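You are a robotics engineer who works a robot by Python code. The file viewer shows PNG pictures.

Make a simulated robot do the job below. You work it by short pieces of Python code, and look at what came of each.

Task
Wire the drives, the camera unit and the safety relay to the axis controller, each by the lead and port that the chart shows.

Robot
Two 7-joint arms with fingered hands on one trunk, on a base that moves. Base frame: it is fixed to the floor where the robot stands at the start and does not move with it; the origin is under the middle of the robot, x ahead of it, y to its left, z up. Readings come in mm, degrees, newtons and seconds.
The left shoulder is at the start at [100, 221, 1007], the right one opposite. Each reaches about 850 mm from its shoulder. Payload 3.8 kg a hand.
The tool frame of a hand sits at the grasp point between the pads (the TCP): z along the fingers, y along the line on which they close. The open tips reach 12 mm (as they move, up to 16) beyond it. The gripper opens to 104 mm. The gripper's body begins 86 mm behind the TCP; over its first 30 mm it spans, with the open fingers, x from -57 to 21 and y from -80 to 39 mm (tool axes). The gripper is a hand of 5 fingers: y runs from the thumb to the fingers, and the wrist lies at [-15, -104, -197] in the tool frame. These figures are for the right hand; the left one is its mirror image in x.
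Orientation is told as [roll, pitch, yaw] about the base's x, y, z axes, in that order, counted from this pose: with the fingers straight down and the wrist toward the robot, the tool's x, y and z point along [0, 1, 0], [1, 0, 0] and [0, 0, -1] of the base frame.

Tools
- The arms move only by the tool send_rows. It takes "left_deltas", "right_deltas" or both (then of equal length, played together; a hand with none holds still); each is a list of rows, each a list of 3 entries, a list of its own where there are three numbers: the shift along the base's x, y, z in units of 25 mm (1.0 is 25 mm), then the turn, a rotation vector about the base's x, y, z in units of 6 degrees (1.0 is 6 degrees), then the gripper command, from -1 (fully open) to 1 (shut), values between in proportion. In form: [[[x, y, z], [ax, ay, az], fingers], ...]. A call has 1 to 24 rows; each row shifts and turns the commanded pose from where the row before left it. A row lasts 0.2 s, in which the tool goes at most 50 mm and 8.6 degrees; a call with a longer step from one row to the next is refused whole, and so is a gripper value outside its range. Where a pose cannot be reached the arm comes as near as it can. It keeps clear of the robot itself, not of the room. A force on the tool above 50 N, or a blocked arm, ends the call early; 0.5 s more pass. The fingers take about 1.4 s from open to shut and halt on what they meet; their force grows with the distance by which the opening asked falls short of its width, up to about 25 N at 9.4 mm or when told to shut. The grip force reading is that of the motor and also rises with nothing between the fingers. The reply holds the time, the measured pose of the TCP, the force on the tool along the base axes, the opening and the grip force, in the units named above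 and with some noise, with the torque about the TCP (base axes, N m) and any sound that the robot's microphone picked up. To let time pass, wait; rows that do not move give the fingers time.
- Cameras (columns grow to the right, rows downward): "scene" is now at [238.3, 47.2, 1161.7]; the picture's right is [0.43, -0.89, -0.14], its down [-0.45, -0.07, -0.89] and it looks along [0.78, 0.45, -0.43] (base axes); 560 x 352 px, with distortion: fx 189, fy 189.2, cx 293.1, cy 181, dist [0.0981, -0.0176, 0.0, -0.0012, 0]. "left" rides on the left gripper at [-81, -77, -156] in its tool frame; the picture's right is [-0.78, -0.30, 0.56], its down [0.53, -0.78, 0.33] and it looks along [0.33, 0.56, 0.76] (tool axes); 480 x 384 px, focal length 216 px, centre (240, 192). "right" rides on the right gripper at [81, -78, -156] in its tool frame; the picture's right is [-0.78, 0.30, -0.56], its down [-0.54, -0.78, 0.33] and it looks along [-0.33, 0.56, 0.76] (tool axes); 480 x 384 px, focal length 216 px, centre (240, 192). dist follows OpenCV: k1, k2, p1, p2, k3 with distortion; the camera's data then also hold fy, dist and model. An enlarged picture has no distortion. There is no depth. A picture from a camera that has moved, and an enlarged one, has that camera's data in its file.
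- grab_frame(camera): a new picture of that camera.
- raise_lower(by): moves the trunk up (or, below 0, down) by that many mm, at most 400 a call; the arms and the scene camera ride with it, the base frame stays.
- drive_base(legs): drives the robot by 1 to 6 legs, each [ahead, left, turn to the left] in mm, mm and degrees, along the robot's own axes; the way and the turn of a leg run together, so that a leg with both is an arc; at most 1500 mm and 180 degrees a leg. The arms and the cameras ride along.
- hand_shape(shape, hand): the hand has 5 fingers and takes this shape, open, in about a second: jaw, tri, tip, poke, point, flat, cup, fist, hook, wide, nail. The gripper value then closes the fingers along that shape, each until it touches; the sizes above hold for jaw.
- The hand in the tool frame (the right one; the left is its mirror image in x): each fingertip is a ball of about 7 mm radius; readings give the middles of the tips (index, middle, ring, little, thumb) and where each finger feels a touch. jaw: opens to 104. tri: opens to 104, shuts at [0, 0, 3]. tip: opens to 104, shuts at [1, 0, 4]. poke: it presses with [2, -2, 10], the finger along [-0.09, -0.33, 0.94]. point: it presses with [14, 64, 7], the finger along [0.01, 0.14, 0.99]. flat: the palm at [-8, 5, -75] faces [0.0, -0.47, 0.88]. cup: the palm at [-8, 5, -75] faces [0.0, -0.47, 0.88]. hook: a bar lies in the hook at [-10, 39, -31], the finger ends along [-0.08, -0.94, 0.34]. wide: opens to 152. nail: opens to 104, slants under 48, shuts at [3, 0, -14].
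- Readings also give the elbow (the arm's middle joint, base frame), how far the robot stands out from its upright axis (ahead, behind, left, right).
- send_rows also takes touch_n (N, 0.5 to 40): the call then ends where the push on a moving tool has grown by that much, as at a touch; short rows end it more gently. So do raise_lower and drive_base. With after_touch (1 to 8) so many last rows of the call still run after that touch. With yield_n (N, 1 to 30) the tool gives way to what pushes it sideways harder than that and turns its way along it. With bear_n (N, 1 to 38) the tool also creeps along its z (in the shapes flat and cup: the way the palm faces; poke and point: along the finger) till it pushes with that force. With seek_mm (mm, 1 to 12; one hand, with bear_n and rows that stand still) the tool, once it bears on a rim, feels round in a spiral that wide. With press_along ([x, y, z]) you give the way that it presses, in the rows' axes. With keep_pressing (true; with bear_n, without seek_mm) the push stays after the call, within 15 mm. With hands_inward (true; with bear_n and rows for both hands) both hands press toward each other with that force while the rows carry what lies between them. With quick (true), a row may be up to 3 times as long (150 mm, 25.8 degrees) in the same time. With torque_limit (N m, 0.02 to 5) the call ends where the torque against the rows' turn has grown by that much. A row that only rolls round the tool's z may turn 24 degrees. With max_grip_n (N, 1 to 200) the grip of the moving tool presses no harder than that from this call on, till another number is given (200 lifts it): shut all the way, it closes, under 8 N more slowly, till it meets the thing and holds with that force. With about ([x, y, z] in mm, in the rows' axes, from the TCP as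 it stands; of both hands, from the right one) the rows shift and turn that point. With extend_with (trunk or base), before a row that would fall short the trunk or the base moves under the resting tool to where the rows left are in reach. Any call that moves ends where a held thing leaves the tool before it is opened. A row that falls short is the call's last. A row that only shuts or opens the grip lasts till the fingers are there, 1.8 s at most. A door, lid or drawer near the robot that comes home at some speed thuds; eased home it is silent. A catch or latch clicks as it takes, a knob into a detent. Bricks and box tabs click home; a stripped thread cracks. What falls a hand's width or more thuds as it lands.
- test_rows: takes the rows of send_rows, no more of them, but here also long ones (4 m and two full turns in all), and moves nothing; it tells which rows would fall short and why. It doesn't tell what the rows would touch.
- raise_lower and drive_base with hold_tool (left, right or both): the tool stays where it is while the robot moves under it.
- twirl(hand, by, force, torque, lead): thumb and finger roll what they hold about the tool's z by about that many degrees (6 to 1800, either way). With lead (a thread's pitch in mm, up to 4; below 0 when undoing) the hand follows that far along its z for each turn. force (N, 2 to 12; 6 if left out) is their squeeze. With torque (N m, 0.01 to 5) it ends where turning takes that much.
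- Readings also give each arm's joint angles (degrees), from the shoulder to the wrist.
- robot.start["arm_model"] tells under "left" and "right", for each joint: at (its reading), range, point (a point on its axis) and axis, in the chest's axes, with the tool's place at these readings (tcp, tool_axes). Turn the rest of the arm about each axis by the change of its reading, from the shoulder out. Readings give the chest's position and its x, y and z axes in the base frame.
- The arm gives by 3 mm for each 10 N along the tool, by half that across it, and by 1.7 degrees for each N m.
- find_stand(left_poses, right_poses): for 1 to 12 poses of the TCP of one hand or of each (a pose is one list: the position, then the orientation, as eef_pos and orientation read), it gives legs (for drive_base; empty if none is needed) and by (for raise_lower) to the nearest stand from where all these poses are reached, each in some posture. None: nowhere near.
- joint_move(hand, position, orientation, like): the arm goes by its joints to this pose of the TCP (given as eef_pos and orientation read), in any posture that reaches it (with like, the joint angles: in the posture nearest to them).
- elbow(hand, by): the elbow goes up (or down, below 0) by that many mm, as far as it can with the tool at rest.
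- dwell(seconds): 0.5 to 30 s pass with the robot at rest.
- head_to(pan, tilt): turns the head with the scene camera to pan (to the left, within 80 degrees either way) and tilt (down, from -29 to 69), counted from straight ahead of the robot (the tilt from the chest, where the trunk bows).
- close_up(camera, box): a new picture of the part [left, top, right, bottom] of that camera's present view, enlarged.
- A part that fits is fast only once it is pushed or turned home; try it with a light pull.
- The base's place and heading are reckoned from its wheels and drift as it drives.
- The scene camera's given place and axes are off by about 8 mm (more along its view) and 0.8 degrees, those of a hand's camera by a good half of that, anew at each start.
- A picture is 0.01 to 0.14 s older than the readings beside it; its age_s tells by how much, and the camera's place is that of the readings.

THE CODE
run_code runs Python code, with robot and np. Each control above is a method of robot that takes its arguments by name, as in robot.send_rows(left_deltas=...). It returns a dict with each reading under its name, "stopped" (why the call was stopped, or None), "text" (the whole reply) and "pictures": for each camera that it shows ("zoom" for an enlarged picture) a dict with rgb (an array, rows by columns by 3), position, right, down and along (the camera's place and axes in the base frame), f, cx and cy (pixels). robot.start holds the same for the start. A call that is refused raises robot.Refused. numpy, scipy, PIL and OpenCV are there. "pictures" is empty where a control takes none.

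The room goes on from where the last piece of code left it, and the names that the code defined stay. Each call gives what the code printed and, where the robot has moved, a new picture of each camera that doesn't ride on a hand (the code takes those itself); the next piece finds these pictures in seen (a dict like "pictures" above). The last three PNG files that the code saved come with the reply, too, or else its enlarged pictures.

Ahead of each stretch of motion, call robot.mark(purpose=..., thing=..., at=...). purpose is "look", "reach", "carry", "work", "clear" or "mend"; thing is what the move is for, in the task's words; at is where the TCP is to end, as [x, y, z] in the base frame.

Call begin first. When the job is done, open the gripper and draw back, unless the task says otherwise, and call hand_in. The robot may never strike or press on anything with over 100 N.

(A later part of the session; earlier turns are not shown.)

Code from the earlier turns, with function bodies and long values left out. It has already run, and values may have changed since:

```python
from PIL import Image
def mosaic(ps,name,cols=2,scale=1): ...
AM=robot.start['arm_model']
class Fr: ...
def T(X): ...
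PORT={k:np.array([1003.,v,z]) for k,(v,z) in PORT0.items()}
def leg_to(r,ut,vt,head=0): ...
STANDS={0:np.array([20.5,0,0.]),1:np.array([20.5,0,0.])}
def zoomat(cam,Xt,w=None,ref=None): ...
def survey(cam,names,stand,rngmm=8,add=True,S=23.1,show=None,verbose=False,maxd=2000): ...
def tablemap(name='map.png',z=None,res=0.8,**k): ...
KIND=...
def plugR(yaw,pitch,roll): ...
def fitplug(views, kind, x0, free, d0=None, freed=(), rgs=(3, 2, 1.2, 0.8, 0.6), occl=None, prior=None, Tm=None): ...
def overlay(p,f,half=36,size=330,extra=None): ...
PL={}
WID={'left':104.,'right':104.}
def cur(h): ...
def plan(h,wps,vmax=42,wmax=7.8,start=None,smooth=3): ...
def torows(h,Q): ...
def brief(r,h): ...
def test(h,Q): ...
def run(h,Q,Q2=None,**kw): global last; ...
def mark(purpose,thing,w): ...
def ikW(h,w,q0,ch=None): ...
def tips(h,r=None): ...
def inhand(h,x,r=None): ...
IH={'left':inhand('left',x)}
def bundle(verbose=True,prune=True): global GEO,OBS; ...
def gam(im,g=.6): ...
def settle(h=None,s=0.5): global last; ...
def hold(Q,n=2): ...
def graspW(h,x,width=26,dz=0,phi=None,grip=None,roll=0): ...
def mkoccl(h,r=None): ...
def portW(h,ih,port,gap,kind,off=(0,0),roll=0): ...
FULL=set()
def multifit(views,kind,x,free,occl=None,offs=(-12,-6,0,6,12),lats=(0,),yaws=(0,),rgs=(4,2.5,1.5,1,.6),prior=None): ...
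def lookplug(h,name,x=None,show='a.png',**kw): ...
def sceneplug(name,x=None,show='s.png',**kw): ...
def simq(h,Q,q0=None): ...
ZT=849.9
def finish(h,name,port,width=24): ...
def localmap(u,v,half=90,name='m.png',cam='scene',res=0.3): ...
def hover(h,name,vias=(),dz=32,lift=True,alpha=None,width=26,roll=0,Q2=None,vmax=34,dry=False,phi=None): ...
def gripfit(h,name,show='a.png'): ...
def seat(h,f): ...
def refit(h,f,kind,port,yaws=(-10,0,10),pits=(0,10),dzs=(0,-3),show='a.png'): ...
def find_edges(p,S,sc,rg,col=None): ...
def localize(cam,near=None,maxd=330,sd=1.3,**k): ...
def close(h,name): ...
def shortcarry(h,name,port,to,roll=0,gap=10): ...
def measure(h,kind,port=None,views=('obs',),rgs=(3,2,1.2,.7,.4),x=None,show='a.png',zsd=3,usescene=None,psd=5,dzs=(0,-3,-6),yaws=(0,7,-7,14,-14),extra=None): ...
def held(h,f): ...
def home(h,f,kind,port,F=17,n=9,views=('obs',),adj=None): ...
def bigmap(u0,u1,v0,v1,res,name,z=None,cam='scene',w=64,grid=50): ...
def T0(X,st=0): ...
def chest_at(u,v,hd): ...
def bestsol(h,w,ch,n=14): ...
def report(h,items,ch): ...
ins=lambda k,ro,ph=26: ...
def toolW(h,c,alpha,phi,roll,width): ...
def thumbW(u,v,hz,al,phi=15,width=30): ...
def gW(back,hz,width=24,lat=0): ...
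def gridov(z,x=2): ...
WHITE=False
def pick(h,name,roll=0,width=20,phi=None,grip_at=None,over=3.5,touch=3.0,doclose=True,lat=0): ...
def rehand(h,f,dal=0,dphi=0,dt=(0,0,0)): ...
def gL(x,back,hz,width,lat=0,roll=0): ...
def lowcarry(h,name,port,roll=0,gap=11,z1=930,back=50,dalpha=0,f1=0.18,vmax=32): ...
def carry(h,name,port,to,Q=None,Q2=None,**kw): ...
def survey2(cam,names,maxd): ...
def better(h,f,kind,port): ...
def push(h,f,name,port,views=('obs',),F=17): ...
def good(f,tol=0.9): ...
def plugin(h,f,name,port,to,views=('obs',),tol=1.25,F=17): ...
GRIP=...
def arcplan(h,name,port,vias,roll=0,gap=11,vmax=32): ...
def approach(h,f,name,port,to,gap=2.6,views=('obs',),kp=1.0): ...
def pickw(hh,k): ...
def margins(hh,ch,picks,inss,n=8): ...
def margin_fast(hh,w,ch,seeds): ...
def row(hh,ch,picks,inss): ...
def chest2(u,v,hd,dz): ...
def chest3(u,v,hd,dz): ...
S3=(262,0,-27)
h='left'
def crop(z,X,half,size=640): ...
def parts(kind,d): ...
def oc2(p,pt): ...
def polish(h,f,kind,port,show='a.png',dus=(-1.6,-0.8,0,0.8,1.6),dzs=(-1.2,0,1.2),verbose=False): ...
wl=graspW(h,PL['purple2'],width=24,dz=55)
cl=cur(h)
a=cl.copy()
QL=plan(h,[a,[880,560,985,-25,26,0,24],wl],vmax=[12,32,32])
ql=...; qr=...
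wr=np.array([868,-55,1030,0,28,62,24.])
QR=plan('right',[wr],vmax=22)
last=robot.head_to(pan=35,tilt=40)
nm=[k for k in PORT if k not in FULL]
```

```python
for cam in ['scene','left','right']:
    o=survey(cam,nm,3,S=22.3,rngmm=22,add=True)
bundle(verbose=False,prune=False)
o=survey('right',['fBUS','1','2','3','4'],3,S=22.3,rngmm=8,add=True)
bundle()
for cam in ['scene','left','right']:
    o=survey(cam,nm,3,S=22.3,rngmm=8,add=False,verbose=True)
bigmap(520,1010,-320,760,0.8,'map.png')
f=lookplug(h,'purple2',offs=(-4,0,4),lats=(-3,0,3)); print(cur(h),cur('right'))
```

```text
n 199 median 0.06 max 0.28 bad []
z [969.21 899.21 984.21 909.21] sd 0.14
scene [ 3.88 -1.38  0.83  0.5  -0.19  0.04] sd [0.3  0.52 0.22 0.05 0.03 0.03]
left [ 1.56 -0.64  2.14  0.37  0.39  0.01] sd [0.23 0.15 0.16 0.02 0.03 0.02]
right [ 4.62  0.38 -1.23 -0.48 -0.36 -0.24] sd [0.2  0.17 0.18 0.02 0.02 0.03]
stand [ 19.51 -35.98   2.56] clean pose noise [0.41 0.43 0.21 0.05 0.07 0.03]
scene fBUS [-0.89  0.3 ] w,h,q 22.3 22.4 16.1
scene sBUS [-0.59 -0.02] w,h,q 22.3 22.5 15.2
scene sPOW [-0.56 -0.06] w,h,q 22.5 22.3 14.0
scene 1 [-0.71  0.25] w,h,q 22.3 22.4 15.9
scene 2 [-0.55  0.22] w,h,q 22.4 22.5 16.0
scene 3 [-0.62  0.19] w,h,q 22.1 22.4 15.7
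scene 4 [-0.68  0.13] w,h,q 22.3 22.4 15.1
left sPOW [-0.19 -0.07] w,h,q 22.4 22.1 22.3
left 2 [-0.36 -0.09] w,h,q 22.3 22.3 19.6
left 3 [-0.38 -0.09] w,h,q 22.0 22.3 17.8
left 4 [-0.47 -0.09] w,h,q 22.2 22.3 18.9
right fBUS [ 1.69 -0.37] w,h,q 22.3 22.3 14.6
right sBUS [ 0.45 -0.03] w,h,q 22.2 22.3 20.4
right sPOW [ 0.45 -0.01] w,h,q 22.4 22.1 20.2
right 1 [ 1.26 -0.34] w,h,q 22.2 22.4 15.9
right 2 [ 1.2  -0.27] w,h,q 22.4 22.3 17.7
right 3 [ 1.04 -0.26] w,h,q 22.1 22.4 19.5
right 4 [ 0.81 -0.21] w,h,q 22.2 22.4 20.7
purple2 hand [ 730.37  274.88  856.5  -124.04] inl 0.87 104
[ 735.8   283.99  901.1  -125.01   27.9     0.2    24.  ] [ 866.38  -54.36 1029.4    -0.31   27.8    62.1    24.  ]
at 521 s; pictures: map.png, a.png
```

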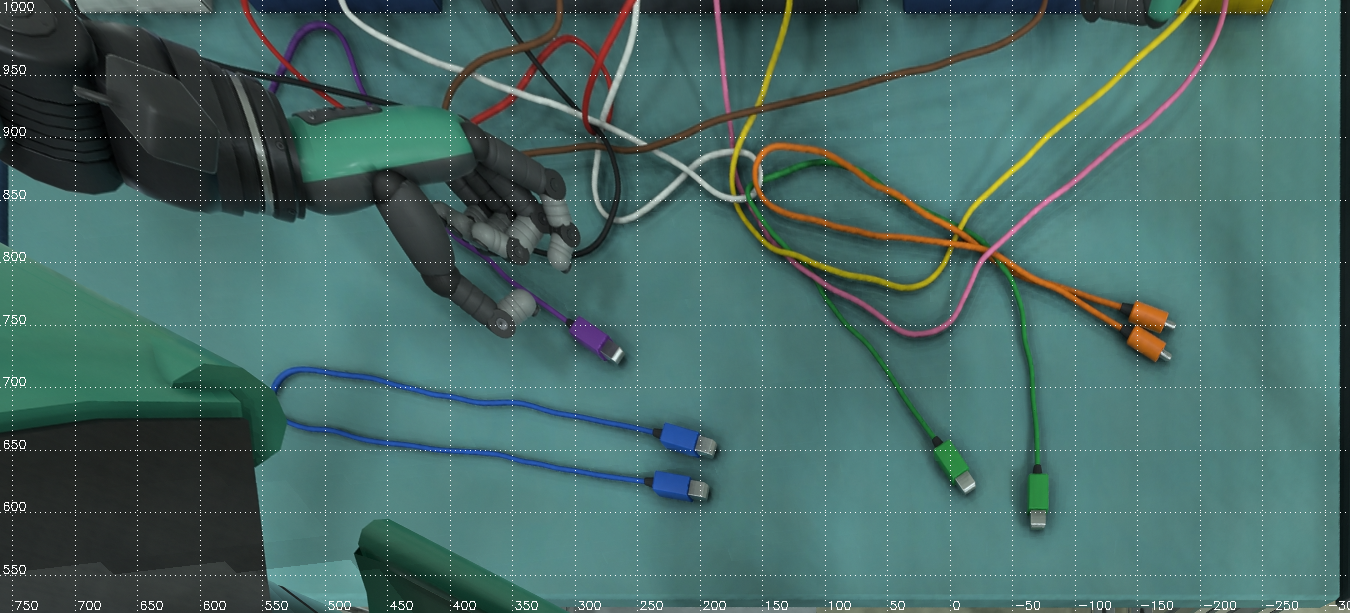

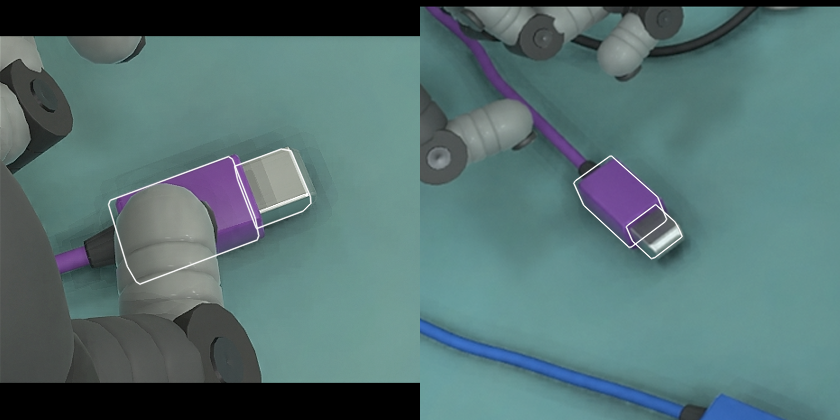

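```python
mark('reach','purple lead plug',graspW(h,PL['purple2']))
wh=graspW(h,PL['purple2'],width=24,dz=22,grip=18,phi=27); run(h,hold(plan(h,[wh],vmax=10),3))
f=lookplug(h,'purple2',offs=(-2,0,2),show=None)
if f['inl']>0.8: f=pick(h,'purple2',width=24,phi=27,grip_at=18)
if f.get('held'):
    wp=portW(h,IH[h],'1',11,'video'); c=cur(h); a=c.copy(); a[2]+=22; e=wp.copy(); e[0]-=16; e[2]+=1; print(wp)
    Q=plan(h,[a,[775,300,925,-100,27,0,0],[905,330,965,-12,26,0,0],e,wp],vmax=[8,24,28,20,8]); print(len(Q)); test(h,Q); simq(h,Q)
```

```text
t523.2 left tcp [737.  286.6 867.5] a,phi,roll [-124.    26.8   -0.1] F [-0.8 -0.8  0.4] w 25.3 gf 0.1 q [89, 112, -120, 100, 144, -38, -51] elb [ 440.  478. 1223.] | stop: None
   > left_mean force: [-0.07, -0.13, -0.05]
   > right_mean force: [0.17, -0.2, 0.33]
   > left joints allow a turn about the tool's z of: [40.0, -20.0]
purple2 hand [ 729.49  273.29  856.5  -124.31] inl 0.89 131
t526.1 left tcp [738.6 285.1 845.1] a,phi,roll [-124.3   27.1    0.2] F [-0.1  0.3  1.6] w 24.8 gf 0.1 q [92, 109, -126, 96, 148, -37, -56] elb [ 454.  472. 1216.] | stop: stopped in row 12 (left hand): the force on the tool changed by as much as was asked; the commanded pose now lies on the row's line, as far along as the tool got
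   > left_touch: [[2.0, 15.4, -7.3], -, -, -, [1.0, -21.7, -6.8]]
   > left joints allow a turn about the tool's z of: [30.0, -20.0]
   > stopped in row 12 (left hand): the force on the tool changed by as much as was asked; the commanded pose now lies on the row's line, as far along as the tool got
ball heights [7.45 9.81]
t527.2 left tcp [738.8 285.7 844.5] a,phi,roll [-124.3   27.1    0.2] F [-0.5  0.5  0.6] w 11.1 gf 7.3 q [92, 109, -126, 96, 148, -37, -56] elb [ 454.  474. 1216.] | stop: None
   > left_mean force: [-0.18, 0.13, 2.09]
   > left_touch: [[-2.8, 7.0, -10.4], -, -, -, [-3.3, -8.9, -13.2]]
   > right_mean force: [0.17, -0.17, -0.19]
   > left joints allow a turn about the tool's z of: [30.0, -20.0]
t527.8 left tcp [738.6 286.  844.8] a,phi,roll [-124.3   27.1    0.3] F [0.3 0.3 2. ] w 10.0 gf 6.0 q [92, 109, -126, 96, 148, -37, -56] elb [ 455.  476. 1217.] | stop: None
   > left_mean force: [-0.4, 0.11, 1.57]
   > left_touch: [[-3.0, 8.0, -11.3], -, -, -, [-3.5, -8.9, -15.2]]
   > right_mean force: [-0.32, -0.11, 0.04]
ball heights [8.13 9.95]
grip [ 727.98  274.72  857.44 -125.69    2.2    -0.74] inl 0.97 116 in hand [-19.37  -2.38  -4.3 ] yaw rel -1.4
pinch behind front 18.6 axis off tips [-0.31  0.12 -2.21]
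[-3.7, 10.8, -12.9] [-3.1, -14.0, -15.4]
[963.49 336.23 972.2    1.36  24.92   1.09   0.  ]
25
every row is in reach
left fingertips at the last pose, as now bent (base frame): [[754.0, 650.0, 985.0], [733.0, 625.0, 1017.0], [718.0, 615.0, 1018.0], [705.0, 611.0, 1017.0], [762.0, 625.0, 986.0]]
0 [  92.  108. -127.   96.  149.  -37.  -56.] err 0.1 elbow [ 454.  474. 1216.]
4 [  88.  112. -119.  100.  144.  -37.  -48.] err 0.1 elbow [ 438.  477. 1226.]
8 [ 65. 118. -97. 112. 130. -15.  -8.] err 0.2 elbow [ 422.  476. 1282.]
12 [ -3. 130. -51. 119. 156.  20.  18.] err 0.2 elbow [ 529.  385. 1397.]
16 [-27. 144. -41. 113. 161.  21.  57.] err 40.0 elbow [ 590.  294. 1415.]
20 [-37. 144. -34.  89. 161. -11.  85.] err 89.5 elbow [ 618.  277. 1389.]
24 [-43. 144. -11.  87.  91. -48. 159.] err 0.3 elbow [ 634.  260. 1371.]
at 528 s; pictures: scene, a.png
```

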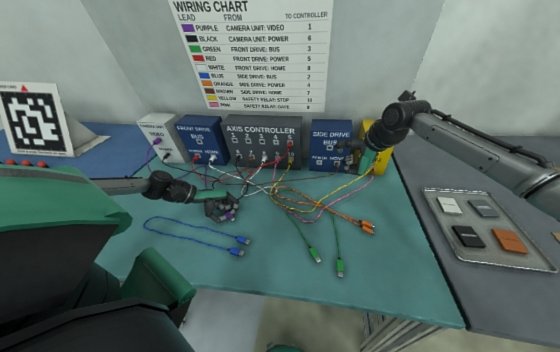

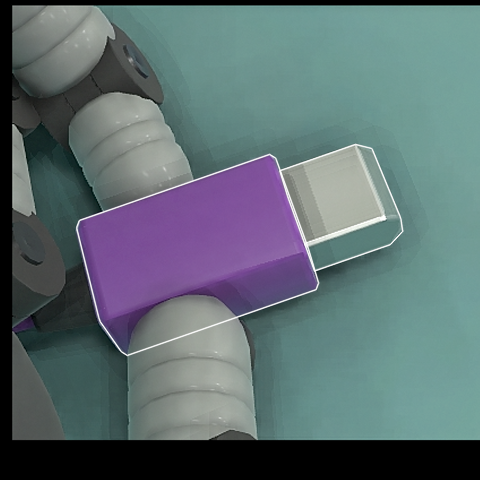

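```python
def simstat(h,Q,q0=None):
    q=np.array(last[h+'_joint angles']) if q0 is None else q0; lo,hi=np.array(AM[h]['range']).T; qs=[q]; em=0
    for w in Q:
        q,e=ikW(h,w,q); qs.append(q); em=max(em,e)
    qs=np.array(qs); return dict(n=len(Q),err=round(em,1),j6=round(qs[:,5].max()),step=round(np.abs(np.diff(qs,axis=0)).max()),marg=round(np.minimum(qs-lo,hi-qs).min()),q=qs[-1].round(0))
for V in ([[775,300,925,-100,27,0,0],[905,330,965,-12,26,0,0]],
          [[750,290,885,-85,27,0,0],[800,300,905,-40,27,0,0],[915,330,965,-6,26,0,0]],
          [[800,300,915,-115,27,0,0],[880,320,950,-70,27,0,0],[925,332,968,-12,26,0,0]],
          [[760,295,900,-95,27,12,0],[830,310,930,-50,27,12,0],[915,330,965,-8,26,3,0]],
          [[760,295,900,-95,27,-14,0],[830,310,930,-50,27,-10,0],[915,330,965,-8,26,0,0]],
          [[760,295,900,-95,14,0,0],[830,310,930,-50,16,0,0],[915,330,965,-8,24,0,0]],
          [[760,295,900,-95,40,0,0],[830,310,930,-50,36,0,0],[915,330,965,-8,28,0,0]],
          [[765,250,895,-95,27,0,0],[840,270,925,-45,27,0,0],[915,325,965,-8,26,0,0]]):
    Q=plan(h,[a]+V+[e,wp],vmax=[8]+[24]*len(V)+[20,8]); print(V[0],simstat(h,Q))
```

```text
[775, 300, 925, -100, 27, 0, 0] {'n': 25, 'err': np.float64(92.6), 'j6': 26, 'step': 70, 'marg': 3, 'q': array([-43., 144., -11.,  87.,  91., -48., 159.])}
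[750, 290, 885, -85, 27, 0, 0] {'n': 26, 'err': np.float64(93.1), 'j6': 42, 'step': 70, 'marg': 3, 'q': array([-43., 144., -11.,  87.,  91., -48., 159.])}
[800, 300, 915, -115, 27, 0, 0] {'n': 26, 'err': np.float64(0.5), 'j6': -11, 'step': 33, 'marg': 15, 'q': array([ 65.,  77., -70.,  87.,  40., -90., 140.])}
[760, 295, 900, -95, 27, 12, 0] {'n': 25, 'err': np.float64(94.4), 'j6': 52, 'step': 70, 'marg': 3, 'q': array([-43., 144., -11.,  87.,  91., -48., 159.])}
[760, 295, 900, -95, 27, -14, 0] {'n': 25, 'err': np.float64(0.5), 'j6': -14, 'step': 28, 'marg': 15, 'q': array([ 62.,  76., -67.,  87.,  39., -91., 139.])}
[760, 295, 900, -95, 14, 0, 0] {'n': 25, 'err': np.float64(92.6), 'j6': 26, 'step': 70, 'marg': 3, 'q': array([-43., 144., -11.,  87.,  91., -48., 159.])}
[760, 295, 900, -95, 40, 0, 0] {'n': 25, 'err': np.float64(92.8), 'j6': 37, 'step': 70, 'marg': 3, 'q': array([-43., 144., -11.,  87.,  91., -48., 159.])}
[765, 250, 895, -95, 27, 0, 0] {'n': 25, 'err': np.float64(93.1), 'j6': 36, 'step': 70, 'marg': 3, 'q': array([-43., 144., -11.,  87.,  91., -48., 159.])}
at 528 s; pictures: none, as the robot has not moved
```

```python
V=[[800,300,912,-116,27,-18,0],[878,320,948,-68,27,-20,0],[925,332,968,-12,26,-4,0]]
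Q=plan(h,[a]+V+[e,wp],vmax=[8]+[24]*len(V)+[16,8]); s=simstat(h,Q); print(s)
if s['err']<1 and s['j6']<-18 and carry(h,'purple2','1','axis controller port 1',Q=Q):
    f=measure(h,'video','1',dzs=(0,-3,-6,3))
```

```text
{'n': 27, 'err': np.float64(0.4), 'j6': -37, 'step': 16, 'marg': 15, 'q': array([ 75.,  77., -82.,  87.,  43., -89., 141.])}
t534.2 left tcp [962.9 335.6 972.2] a,phi,roll [ 1.2 25.   1.1] F [-0.1 -0.4 -0.1] w 10.1 gf 6.3 q [76, 78, -84, 88, 43, -89, 142] elb [ 594.  395. 1205.] | stop: None
   > left_mean force: [0.23, 0.26, -0.23]
   > left_touch: [[-2.8, 7.5, -13.7], -, -, -, [-2.9, -9.2, -14.9]]
   > right_mean force: [0.0, -0.19, 0.37]
   > left joints allow a turn about the tool's z of: [110.0, -60.0]
left local shift [0.26 1.24 0.21] ['1', '2', 'fBUS'] res 0.16
right local shift [ 0.23 -0.36 -0.12] ['1', '2', '3', 'fBUS', '4', 'sPOW'] res 0.16
hand  [978.13 332.38 984.23   0.09   1.82  -0.87] inl 0.97 119
all   [978.03 332.22 984.61  -0.81   3.74  -1.86] inl 0.90 222 sd [0.06 0.05 0.04 0.33 0.37 0.41]
TIP-PORT [-12.05  -0.72   1.44] front -24.72
pinch behind front 17.7 axis off tips [ 0.19 -1.85 -3.25]
at 534 s; pictures: scene, a.png
```

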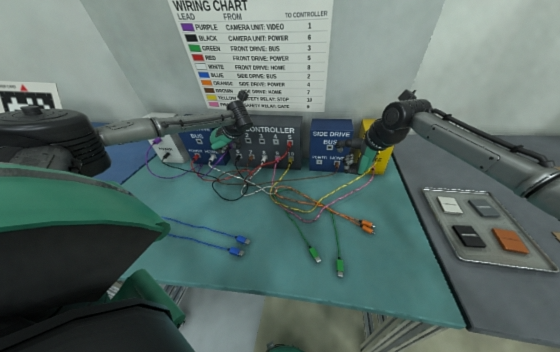

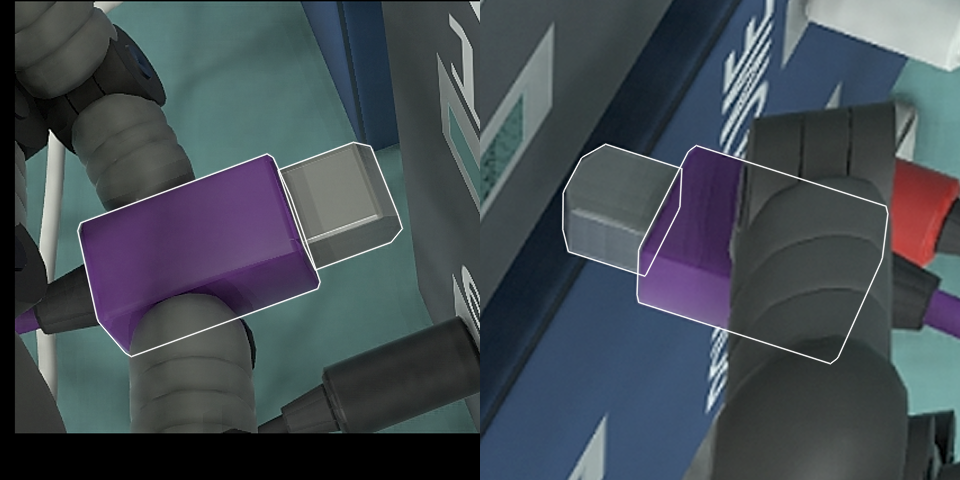

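```python
f=plugin(h,f,'purple2','1','axis controller port 1')
print(f.get('done'))
if f.get('done'): finish(h,'purple2','1',width=25); tablemap()
```

```text
step [ 8.84  0.69  0.39  0.75 -3.44  1.98  0.  ]
t536.1 left tcp [971.4 335.1 970.7] a,phi,roll [ 2.1 21.5  3.1] F [ 0.1 -0.5 -0.1] w 10.1 gf 5.8 q [77, 74, -83, 81, 43, -92, 137] elb [ 608.  380. 1201.] | stop: None
   > left_mean force: [-0.36, -0.06, -0.14]
   > left_touch: [[-2.9, 6.9, -12.6], -, -, -, [-3.3, -9.2, -14.7]]
   > right_mean force: [-0.02, -0.07, 0.08]
   > left joints allow a turn about the tool's z of: [100.0, -70.0]
left local shift [ 0.33  2.63 -2.01] ['1', 'fBUS'] res 0.07
right local shift [ 0.22 -0.35  0.02] ['1', '2', '3', '4', 'sPOW'] res 0.14
hand  [987.84 333.3  983.08   0.12   0.08   0.03] inl 0.94 119
all   [987.62 332.1  985.49   0.22   0.63   0.53] inl 0.90 219 sd [0.06 0.06 0.05 0.45 0.4  0.44]
TIP-PORT [-2.35  0.77 -0.59] front -15.04
pinch behind front 17.9 axis off tips [ 0.   -1.29 -0.  ]
t538.6 left tcp [979.4 334.5 970.9] a,phi,roll [ 2.  21.6  3.1] F [-0.1 -0.3  0.5] w 10.1 gf 12.8 q [77, 72, -83, 79, 43, -91, 136] elb [ 614.  376. 1200.] | stop: stopped in row 10 (left hand): the force on the tool changed by as much as was asked; the commanded pose now lies on the row's line, as far along as the tool got
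   > left_touch: [[-1.4, 7.8, -11.0], -, -, -, [-3.6, -8.9, -13.0]]
   > left joints allow a turn about the tool's z of: [100.0, -80.0]
   > stopped in row 10 (left hand): the force on the tool changed by as much as was asked; the commanded pose now lies on the row's line, as far along as the tool got
hand went in by 5.1 mean F [ 0.47 -0.44  0.29]
left no port seen
right local shift [ 0.24 -0.42 -0.12] ['1', '2', '3', '4', 'sPOW'] res 0.14
hand  [997.3  332.01 985.02   1.31   0.11   1.13] inl 0.95 59
all   [997.2  332.19 984.69   1.14   0.48   0.41] inl 0.93 89 sd [0.1  0.08 0.07 0.71 0.68 0.58]
TIP-PORT [ 6.9  -1.56  0.59] front -5.8
pinch behind front 20.2 axis off tips [ 0.02 -0.99 -0.4 ]
t541.3 left tcp [989.5 335.1 972.1] a,phi,roll [ 2.1 21.6  3.2] F [-8.7 -0.8 -1.8] w 9.1 gf 24.9 q [77, 70, -83, 75, 43, -90, 135] elb [ 616.  369. 1198.] | stop: None
   > left_mean force: [-8.53, -4.06, -1.03]
   > left_touch: [[-3.2, 7.3, -9.4], -, -, -, [-3.0, -9.1, -11.8]]
   > right_mean force: [0.02, -0.06, 0.17]
   > left joints allow a turn about the tool's z of: [100.0, -60.0]
   > heard: snap
left no port seen
right local shift [ 0.27  0.06 -1.88] ['2', '3', '4', 'sPOW', 'sBUS'] res 0.47
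hand  [1002.57  333.47  984.29    2.91    0.35    0.64] inl 1.00 15
all   [1002.99  331.39  985.77   -0.72    1.57    0.56] inl 0.86 43 sd [0.15 0.23 0.16 1.09 1.39 1.01]
TIP-PORT [12.68 -2.77  1.91] front -0.01
pinch behind front 15.8 axis off tips [ 0.01 -0.69 -0.67]
True
t543.4 left tcp [987.6 334.9 972. ] a,phi,roll [ 2.1 21.7  3.1] F [ 3.6 -0.3 -1.3] w 9.1 gf 25.4 q [77, 71, -83, 76, 43, -91, 135] elb [ 616.  371. 1196.] | stop: None
   > left_mean force: [0.41, -0.07, -1.06]
   > left_touch: [[-4.2, 5.7, -9.8], -, -, -, [-4.8, -8.8, -11.8]]
   > right_mean force: [0.08, -0.07, -0.2]
   > left joints allow a turn about the tool's z of: [100.0, -70.0]
pull: hand moved -2.2, force 3.6
t544.9 left tcp [986.6 335.3 970.9] a,phi,roll [ 2.2 21.7  3.1] F [0.7 0.9 0. ] w 24.6 gf 0.1 q [77, 71, -83, 77, 43, -91, 136] elb [ 614.  369. 1199.] | stop: None
   > left_mean force: [0.82, 0.58, -0.11]
   > right_mean force: [-0.02, 0.15, 0.1]
   > left joints allow a turn about the tool's z of: [100.0, -70.0]
at 545 s; pictures: scene, a.png, map.png
```

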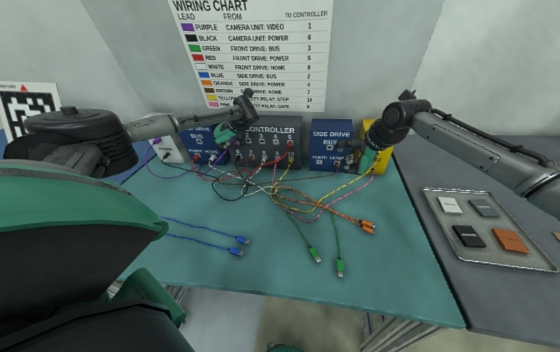

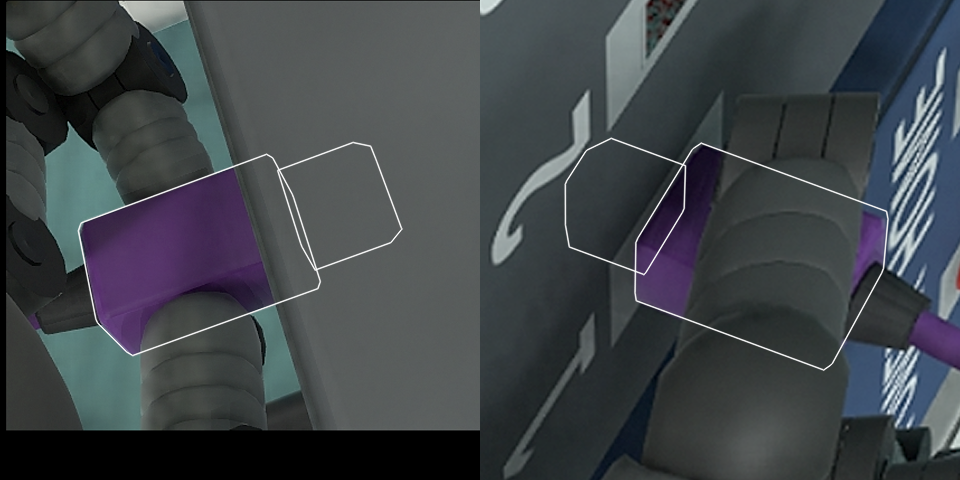

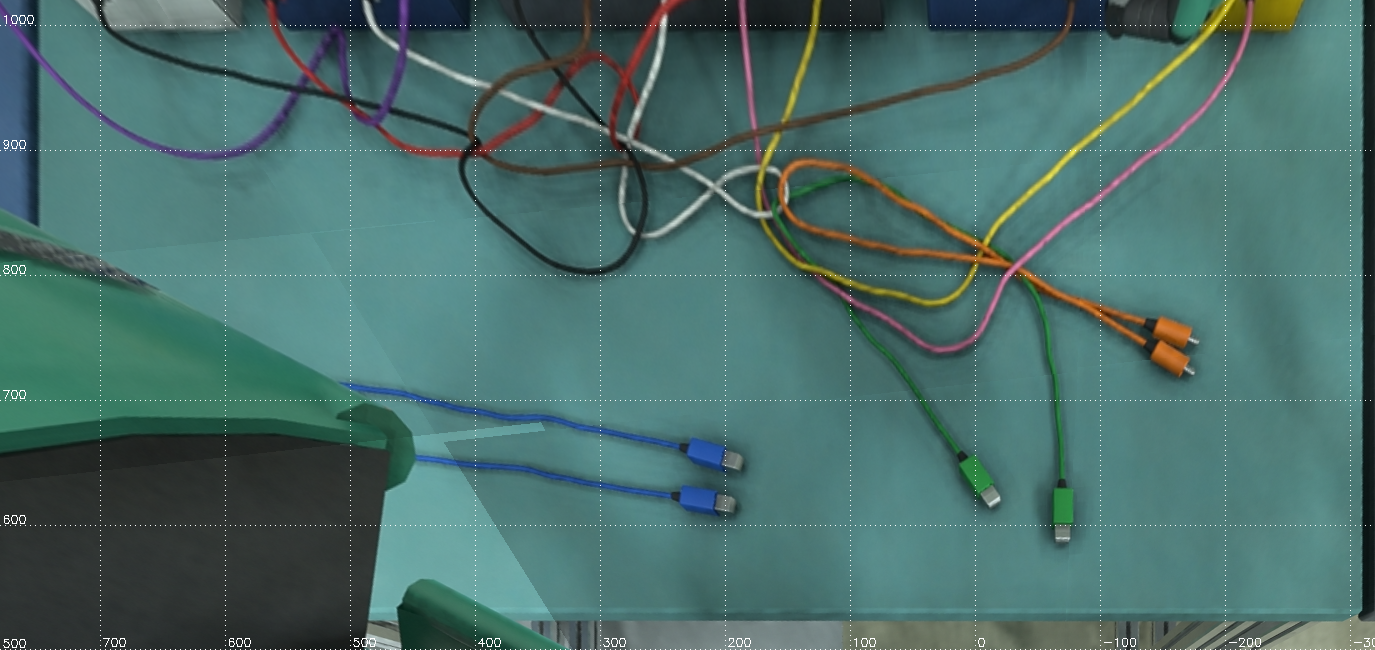

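```python
fa=sceneplug('blue1',show=None,yaws=(-4,0,4),offs=(-3,0,3),lats=(-2,0,2)); fb=sceneplug('blue2',show=None,yaws=(-4,0,4),offs=(-3,0,3),lats=(-2,0,2))
mosaic([fa['im'],fb['im']],'s.png',2)
def hoverplan(h,name,vias=(),dz=26,lift=True,alpha=None,width=24,roll=0,phi=None,vmax=34,lat=0,back=None):
    x=PL[name].copy(); x[:3]+=plugR(x[3],0,0)[:,1]*lat
    wh=graspW(h,x,dz=dz,width=width,roll=roll,phi=phi,grip=back); c=cur(h)
    wh[3]+=360*np.round(((c[3] if alpha is None else alpha)-wh[3])/360); W=[];vm=[]
    if lift: a=c.copy(); a[:3]+=[-14,0,26]; W.append(a); vm.append(12); c=a
    for v in vias: v=np.array(v,float); W.append(v); vm.append(vmax); c=v
    b=wh.copy(); b[2]+=24; b[:2]+=(c[:2]-wh[:2])*min(0.15,12/max(np.linalg.norm(c[:2]-wh[:2]),1)); W+=[b,wh]; vm+=[vmax,13]
    return plan(h,W,vmax=vm)
def gohover(h,name,Q,Q2=None):
    idx=np.round(np.linspace(0,len(Q)-1,min(25,len(Q)))).astype(int); t=robot.test_rows(**{h+'_deltas':torows(h,Q[idx])})
    if 'every row is in reach' not in t['text']: print(t['text']); return None
    mark('reach',name[:-1]+' lead plug',graspW(h,PL[name])); run(h,hold(Q,3),Q2)
    return lookplug(h,name,offs=(-4,-2,0,2,4))
for V in ([],[[840,285,970,-50,27,-18,24]],[[850,280,970,-65,27,-20,24],[740,235,925,-100,27,-18,24]]):
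    Q=hoverplan(h,'blue1',V,alpha=-105,roll=-10,lat=2,phi=27,back=18); print(simstat(h,Q))
```

```text
blue1 scene [ 652.67  200.37  856.5  -106.17] inl 0.83 160
blue2 scene [617.47 206.16 856.5  -99.99] inl 0.86 159
{'n': 22, 'err': np.float64(0.5), 'j6': 8, 'step': 16, 'marg': 14, 'q': array([ 21., 118., -75., 129.,  58.,   6.,  65.])}
{'n': 23, 'err': np.float64(0.4), 'j6': -16, 'step': 13, 'marg': 14, 'q': array([  68.,  119., -110.,  129.,   96.,  -16.,   15.])}
{'n': 24, 'err': np.float64(0.4), 'j6': -18, 'step': 12, 'marg': 14, 'q': array([  72.,  120., -112.,  129.,   95.,  -18.,   15.])}
at 545 s; pictures: s.png
```

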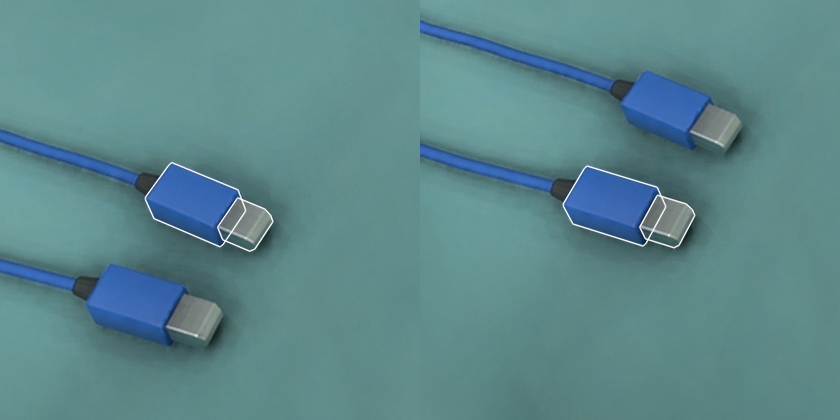

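```python
f=gohover(h,'blue1',Q)
x=PL['blue1']; ctr=x[:3]-plugR(*x[3:])[:,0]*8; zh=zoomat('left',ctr,80); zs=zoomat('scene',ctr,50); oc=mkoccl(h)
g=fitplug([zh],'bus',x,[0,1,3],freed=[0,1,3,4],occl=oc,rgs=(1.5,1,.7,.5,.4)); print(g['x'],g['d'],g['inl'],g['n'])
mosaic([gam(overlay(zh,g,size=560,half=28),.7),gam(overlay(zs,g,size=560,half=50),.7)],'a.png',2)
```

```text
t550.6 left tcp [656.1 214.3 872.1] a,phi,roll [-105.9   26.8  -10.1] F [-0.1  0.6  0.6] w 24.6 gf 0.1 q [71, 120, -111, 130, 94, -18, 17] elb [ 407.  478. 1269.] | stop: None
   > left_mean force: [0.15, 0.02, -0.4]
   > right_mean force: [-0.32, 0.03, -0.27]
   > left joints allow a turn about the tool's z of: [0.0, 0.0]
blue1 hand [ 652.45  201.88  856.5  -106.56] inl 0.92 133
[ 652.47  202.01  856.5  -106.26    0.      0.  ] [28.01 15.41 13.2  12.83 11.75  8.4 ] 0.9696969696969697 132
at 551 s; pictures: scene, a.png
```

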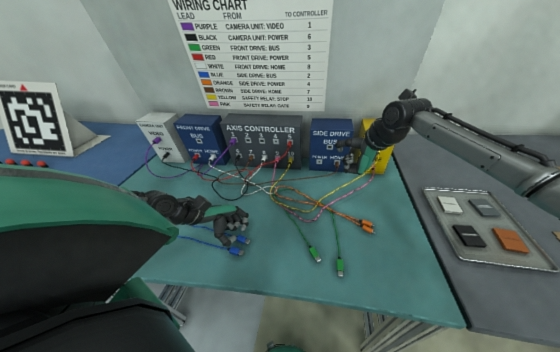

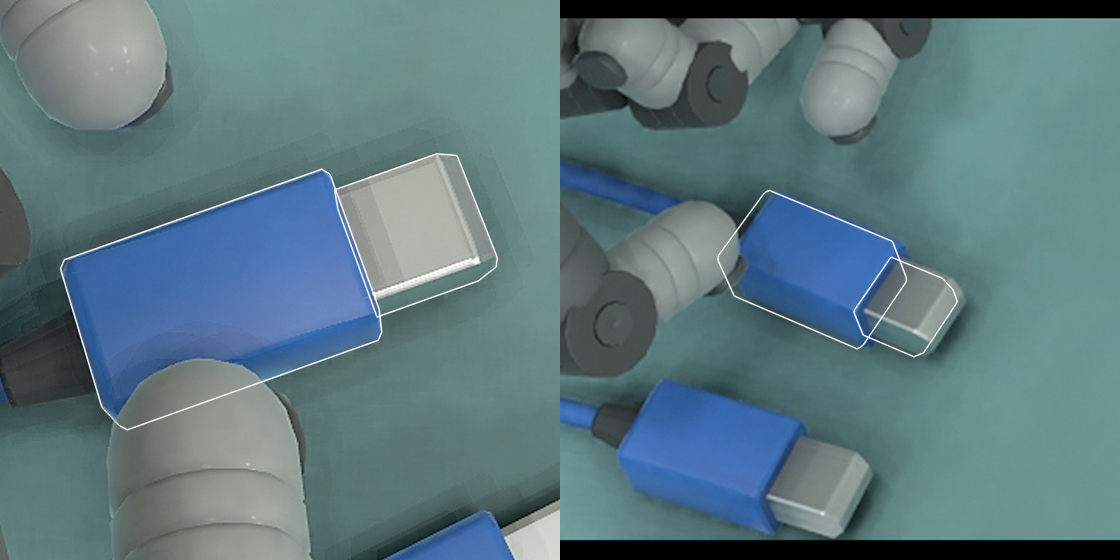

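```python
PL['blue1']=g['x'].copy(); x=PL['blue1']
def gP(x,back,hz,width,lat=0,roll=0,dal=0,phi=27):
    xx=x.copy(); R=plugR(x[3],0,0); c=x[:3]-R[:,0]*back+R[:,1]*lat; c[2]=ZT+hz
    w=toolW(h,c,x[3]+dal,phi,roll,width); w[3]+=360*np.round((cur(h)[3]-w[3])/360); return w
W=[gP(x,20,13.6,24,2.5,-10),gP(x,20,13.2,24,15,-9,4),gP(x,21,12.8,24,33,-4,10),gP(x,20,12.5,24,29,-1,12)]
Q=plan(h,W,vmax=[6,5,5.5,3],wmax=3,smooth=2); print(simstat(h,Q))
run(h,hold(Q,3),touch_n=4)
x0=x.copy(); x0[:3]+=plugR(x[3],0,0)[:,1]*31
f=lookplug(h,'blue1',x=x0,offs=(-4,0,4),lats=(-4,0,4),yaws=(0,10,20,30)); print(gP(PL['blue1'],18,9.5,23)-cur(h),tips(h)[[0,4]]-[0,0,ZT])
```

```text
{'n': 14, 'err': np.float64(0.5), 'j6': -11, 'step': 9, 'marg': 11, 'q': array([  97.,  125., -136.,  129.,   45.,  -16.,   58.])}
t554.4 left tcp [685.4 207.  847.8] a,phi,roll [-94.7  27.2  -1.2] F [ 0.  -0.2 -0.4] w 24.4 gf 0.1 q [97, 125, -136, 129, 46, -16, 56] elb [ 371.  479. 1203.] | stop: None
   > left_mean force: [0.23, 0.32, -0.15]
   > right_mean force: [0.13, -0.13, -0.25]
   > left joints allow a turn about the tool's z of: [330.0, -140.0]
blue1 hand [680.2  194.25 856.5  -93.33] inl 0.95 141
[-4.4   0.82 -2.54  1.38 -0.2   1.2  -1.  ] [[705.3  209.23  10.46]
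 [666.15 213.29  13.11]]
at 554 s; pictures: scene, a.png
```

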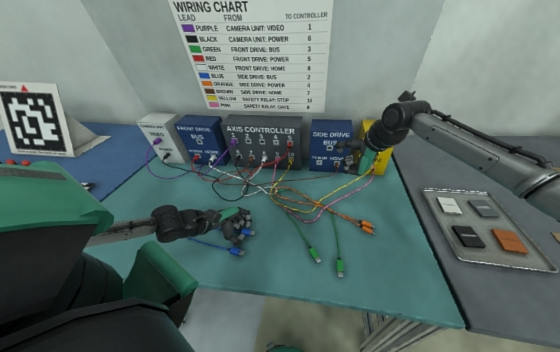

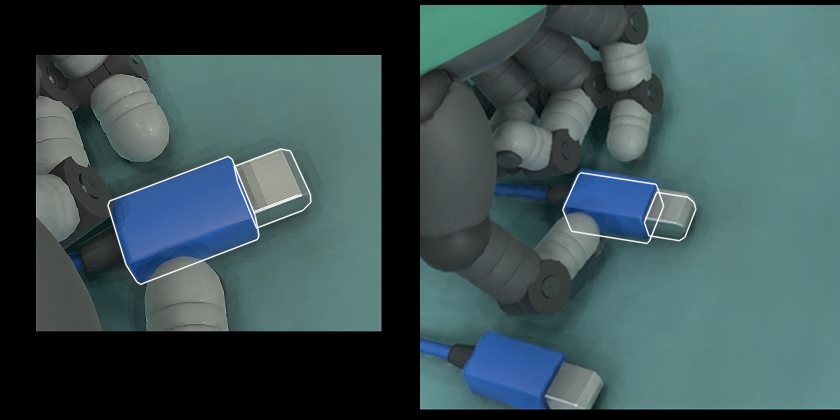

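```python
def settlepick(h,name,back=18,width=None,phi=27,lat=0):
    x=PL[name]; width=WID[h] if width is None else width
    b=gP(x,back,11,width,lat,0,0,phi); ex=np.repeat(b[None],5,0); ex[:,2]-=np.arange(1,6)
    run(h,np.r_[plan(h,[b],vmax=3,wmax=4,smooth=2),ex],touch_n=3)
    tz=tips(h)[[0,4],2]-ZT; print('ball heights',tz)
    if tz.mean()>10.7: settle(); f=lookplug(h,name,offs=(0,)); f['held']=False; return f
    f=close(h,name); seat(h,f); print(last[h+'_fingertips'][0],last[h+'_fingertips'][4]); f['held']=held(h,f); return f
f=settlepick(h,'blue1',lat=1)
if f['held']:
    wp=portW(h,IH[h],'2',11,'bus'); c=cur(h); a=c.copy(); a[2]+=22; e=wp.copy(); e[0]-=16; e[2]+=1; print(wp)
    for V in ([[740,222,915,-75,27,-6,0],[905,272,965,-10,26,-2,0]],[[750,225,912,-80,27,-14,0],[860,260,950,-45,27,-12,0],[925,277,968,-8,26,-2,0]]):
        Q=plan(h,[a]+V+[e,wp],vmax=[8]+[26]*len(V)+[16,8]); print(simstat(h,Q))
```

```text
t556.7 left tcp [682.3 208.5 845.1] a,phi,roll [-93.2  26.9  -0.1] F [-0.2 -0.   1.1] w 24.4 gf 0.1 q [101, 128, -140, 130, 41, -17, 58] elb [ 356.  477. 1191.] | stop: stopped in row 8 (left hand): the force on the tool changed by as much as was asked; the commanded pose now lies on the row's line, as far along as the tool got
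   > left_touch: [[1.8, 16.5, -6.9], [12.9, 2.1, -23.5], -, -, [2.2, -23.3, -7.8]]
   > left joints allow a turn about the tool's z of: [360.0, -130.0]
   > stopped in row 8 (left hand): the force on the tool changed by as much as was asked; the commanded pose now lies on the row's line, as far along as the tool got
ball heights [ 8.75 10.06]
t559.1 left tcp [682.8 209.5 844. ] a,phi,roll [-93.4  26.9   0.1] F [ 0.5 -0.5  3. ] w 11.8 gf 13.1 q [101, 128, -140, 129, 41, -17, 58] elb [ 354.  476. 1187.] | stop: None
   > left_mean force: [0.61, -0.24, 3.55]
   > left_touch: [[-1.2, 8.9, -9.6], -, -, -, [-2.3, -8.8, -14.3]]
   > right_mean force: [-0.07, 0.04, -0.09]
   > left joints allow a turn about the tool's z of: [360.0, -130.0]
t559.7 left tcp [682.8 209.6 844. ] a,phi,roll [-93.4  26.9   0.1] F [-0.6 -0.1  2.9] w 11.2 gf 12.9 q [101, 128, -140, 129, 41, -17, 58] elb [ 354.  476. 1187.] | stop: None
   > left_mean force: [0.35, -0.43, 3.57]
   > left_touch: [[-2.2, 9.0, -10.9], -, -, -, [-3.1, -7.5, -15.7]]
   > right_mean force: [0.22, -0.36, 0.02]
ball heights [7.84 9.75]
grip [678.6  196.95 856.67 -95.71   0.39  -0.89] inl 0.86 102 in hand [-17.24  -3.43  -5.47] yaw rel -2.3
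pinch behind front 16.5 axis off tips [-1.76  0.16 -2.13]
[-3.9, 12.2, -13.4] [-3.1, -14.2, -16.0]
[966.19 282.12 971.67   2.3   26.54   1.     0.  ]
{'n': 22, 'err': np.float64(0.4), 'j6': -16, 'step': 10, 'marg': 3, 'q': array([ 120.,   64., -141.,   87.,   60.,  -82.,  157.])}
{'n': 23, 'err': np.float64(0.5), 'j6': -16, 'step': 10, 'marg': 7, 'q': array([ 103.,   69., -118.,   87.,   51.,  -88.,  153.])}
at 560 s; pictures: scene, a.png
```

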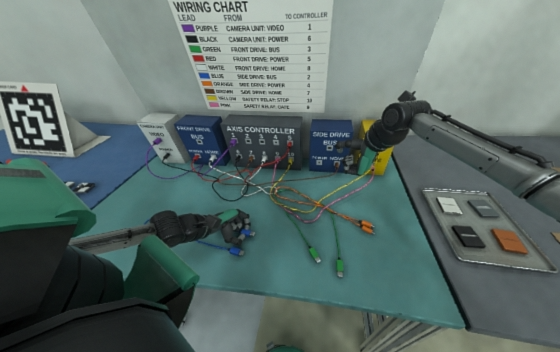

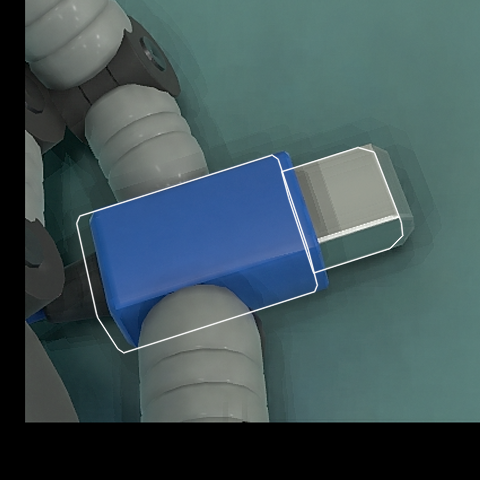

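```python
def gripfit(h,name,show='a.png'):
    kind=KIND[name[:-1]]; x=PL[name].copy(); mid=tips(h)[[0,4]].mean(0); R=plugR(*x[3:]); x[:3]+=R[:,1]*((mid-x[:3])@R[:,1])
    zh=zoomat(h,x[:3]-R[:,0]*2,90); x0=x.copy()
    pr=lambda xx,dd:np.r_[xx[4]/3,xx[5]/3,((xx[:3]-plugR(*xx[3:])[:,0]*GRIP)[2]-x0[2])/0.5]
    f=multifit([zh],kind,x,[0,1,2,3,4]+([] if kind in('jack','barrel') else [5]),occl=mkoccl(h),offs=(-3,-1,1,3),lats=(-1.5,1.5),rgs=(2.5,1.5,1,.6,.4),prior=pr)
    IH[h]=inhand(h,f['x']); print('grip',f['x'],'inl %.2f'%f['inl'],f['n'],'in hand',IH[h][0],'yaw rel',((f['x'][3]-cur(h)[3]+180)%360-180).round(1))
    if show: Image.fromarray(gam(overlay(zh,f,size=480,half=32,extra='w' if WHITE else None),.8)).save(show)
    return f
f=gripfit(h,'blue1',show='b.png'); seat(h,f)
wp=portW(h,IH[h],'2',11,'bus'); e=wp.copy(); e[0]-=16; e[2]+=1
V=[[750,225,912,-80,27,-18,0],[860,260,950,-45,27,-15,0],[925,277,968,-8,26,-2,0]]
Q=plan(h,[a]+V+[e,wp],vmax=[8]+[26]*len(V)+[16,8]); print(simstat(h,Q))
if carry(h,'blue1','2','axis controller port 2',Q=Q):
    f=measure(h,'bus','2',dzs=(0,-3,-6,3))
```

```text
grip [678.35 195.3  856.82 -95.77   0.62  -0.58] inl 0.98 119 in hand [-18.79  -3.57  -4.85] yaw rel -2.4
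pinch behind front 18.2 axis off tips [-1.82  0.16 -2.06]
{'n': 23, 'err': np.float64(0.5), 'j6': -16, 'step': 10, 'marg': 7, 'q': array([  99.,   70., -112.,   88.,   50.,  -89.,  152.])}
t565.2 left tcp [962.5 280.6 968.9] a,phi,roll [ 2.5 26.2  0.9] F [-0.6  0.7 -0.4] w 10.3 gf 6.2 q [102, 70, -115, 88, 51, -89, 153] elb [ 623.  366. 1238.] | stop: None
   > left_mean force: [-0.02, 0.01, -0.06]
   > left_touch: [[-2.2, 7.1, -12.7], -, -, -, [-3.4, -9.4, -15.4]]
   > right_mean force: [-0.05, -0.34, 0.03]
   > left joints allow a turn about the tool's z of: [110.0, -40.0]
left local shift [0.87 0.9  0.18] ['2', '3'] res 0.04
right local shift [-0.67 -1.19 -0.44] ['2', '3', '4', 'fBUS', 'sPOW', 'sBUS'] res 0.70
hand  [976.15 279.02 981.76   1.05   0.22  -0.44] inl 0.96 113
all   [976.2  279.3  981.19   1.14   0.09  -0.98] inl 0.91 211 sd [0.05 0.05 0.05 0.29 0.35 0.47]
TIP-PORT [-13.23   1.45  -2.82] front -25.93
pinch behind front 17.5 axis off tips [ 0.02 -0.64 -1.7 ]
at 565 s; pictures: scene, b.png, a.png
```

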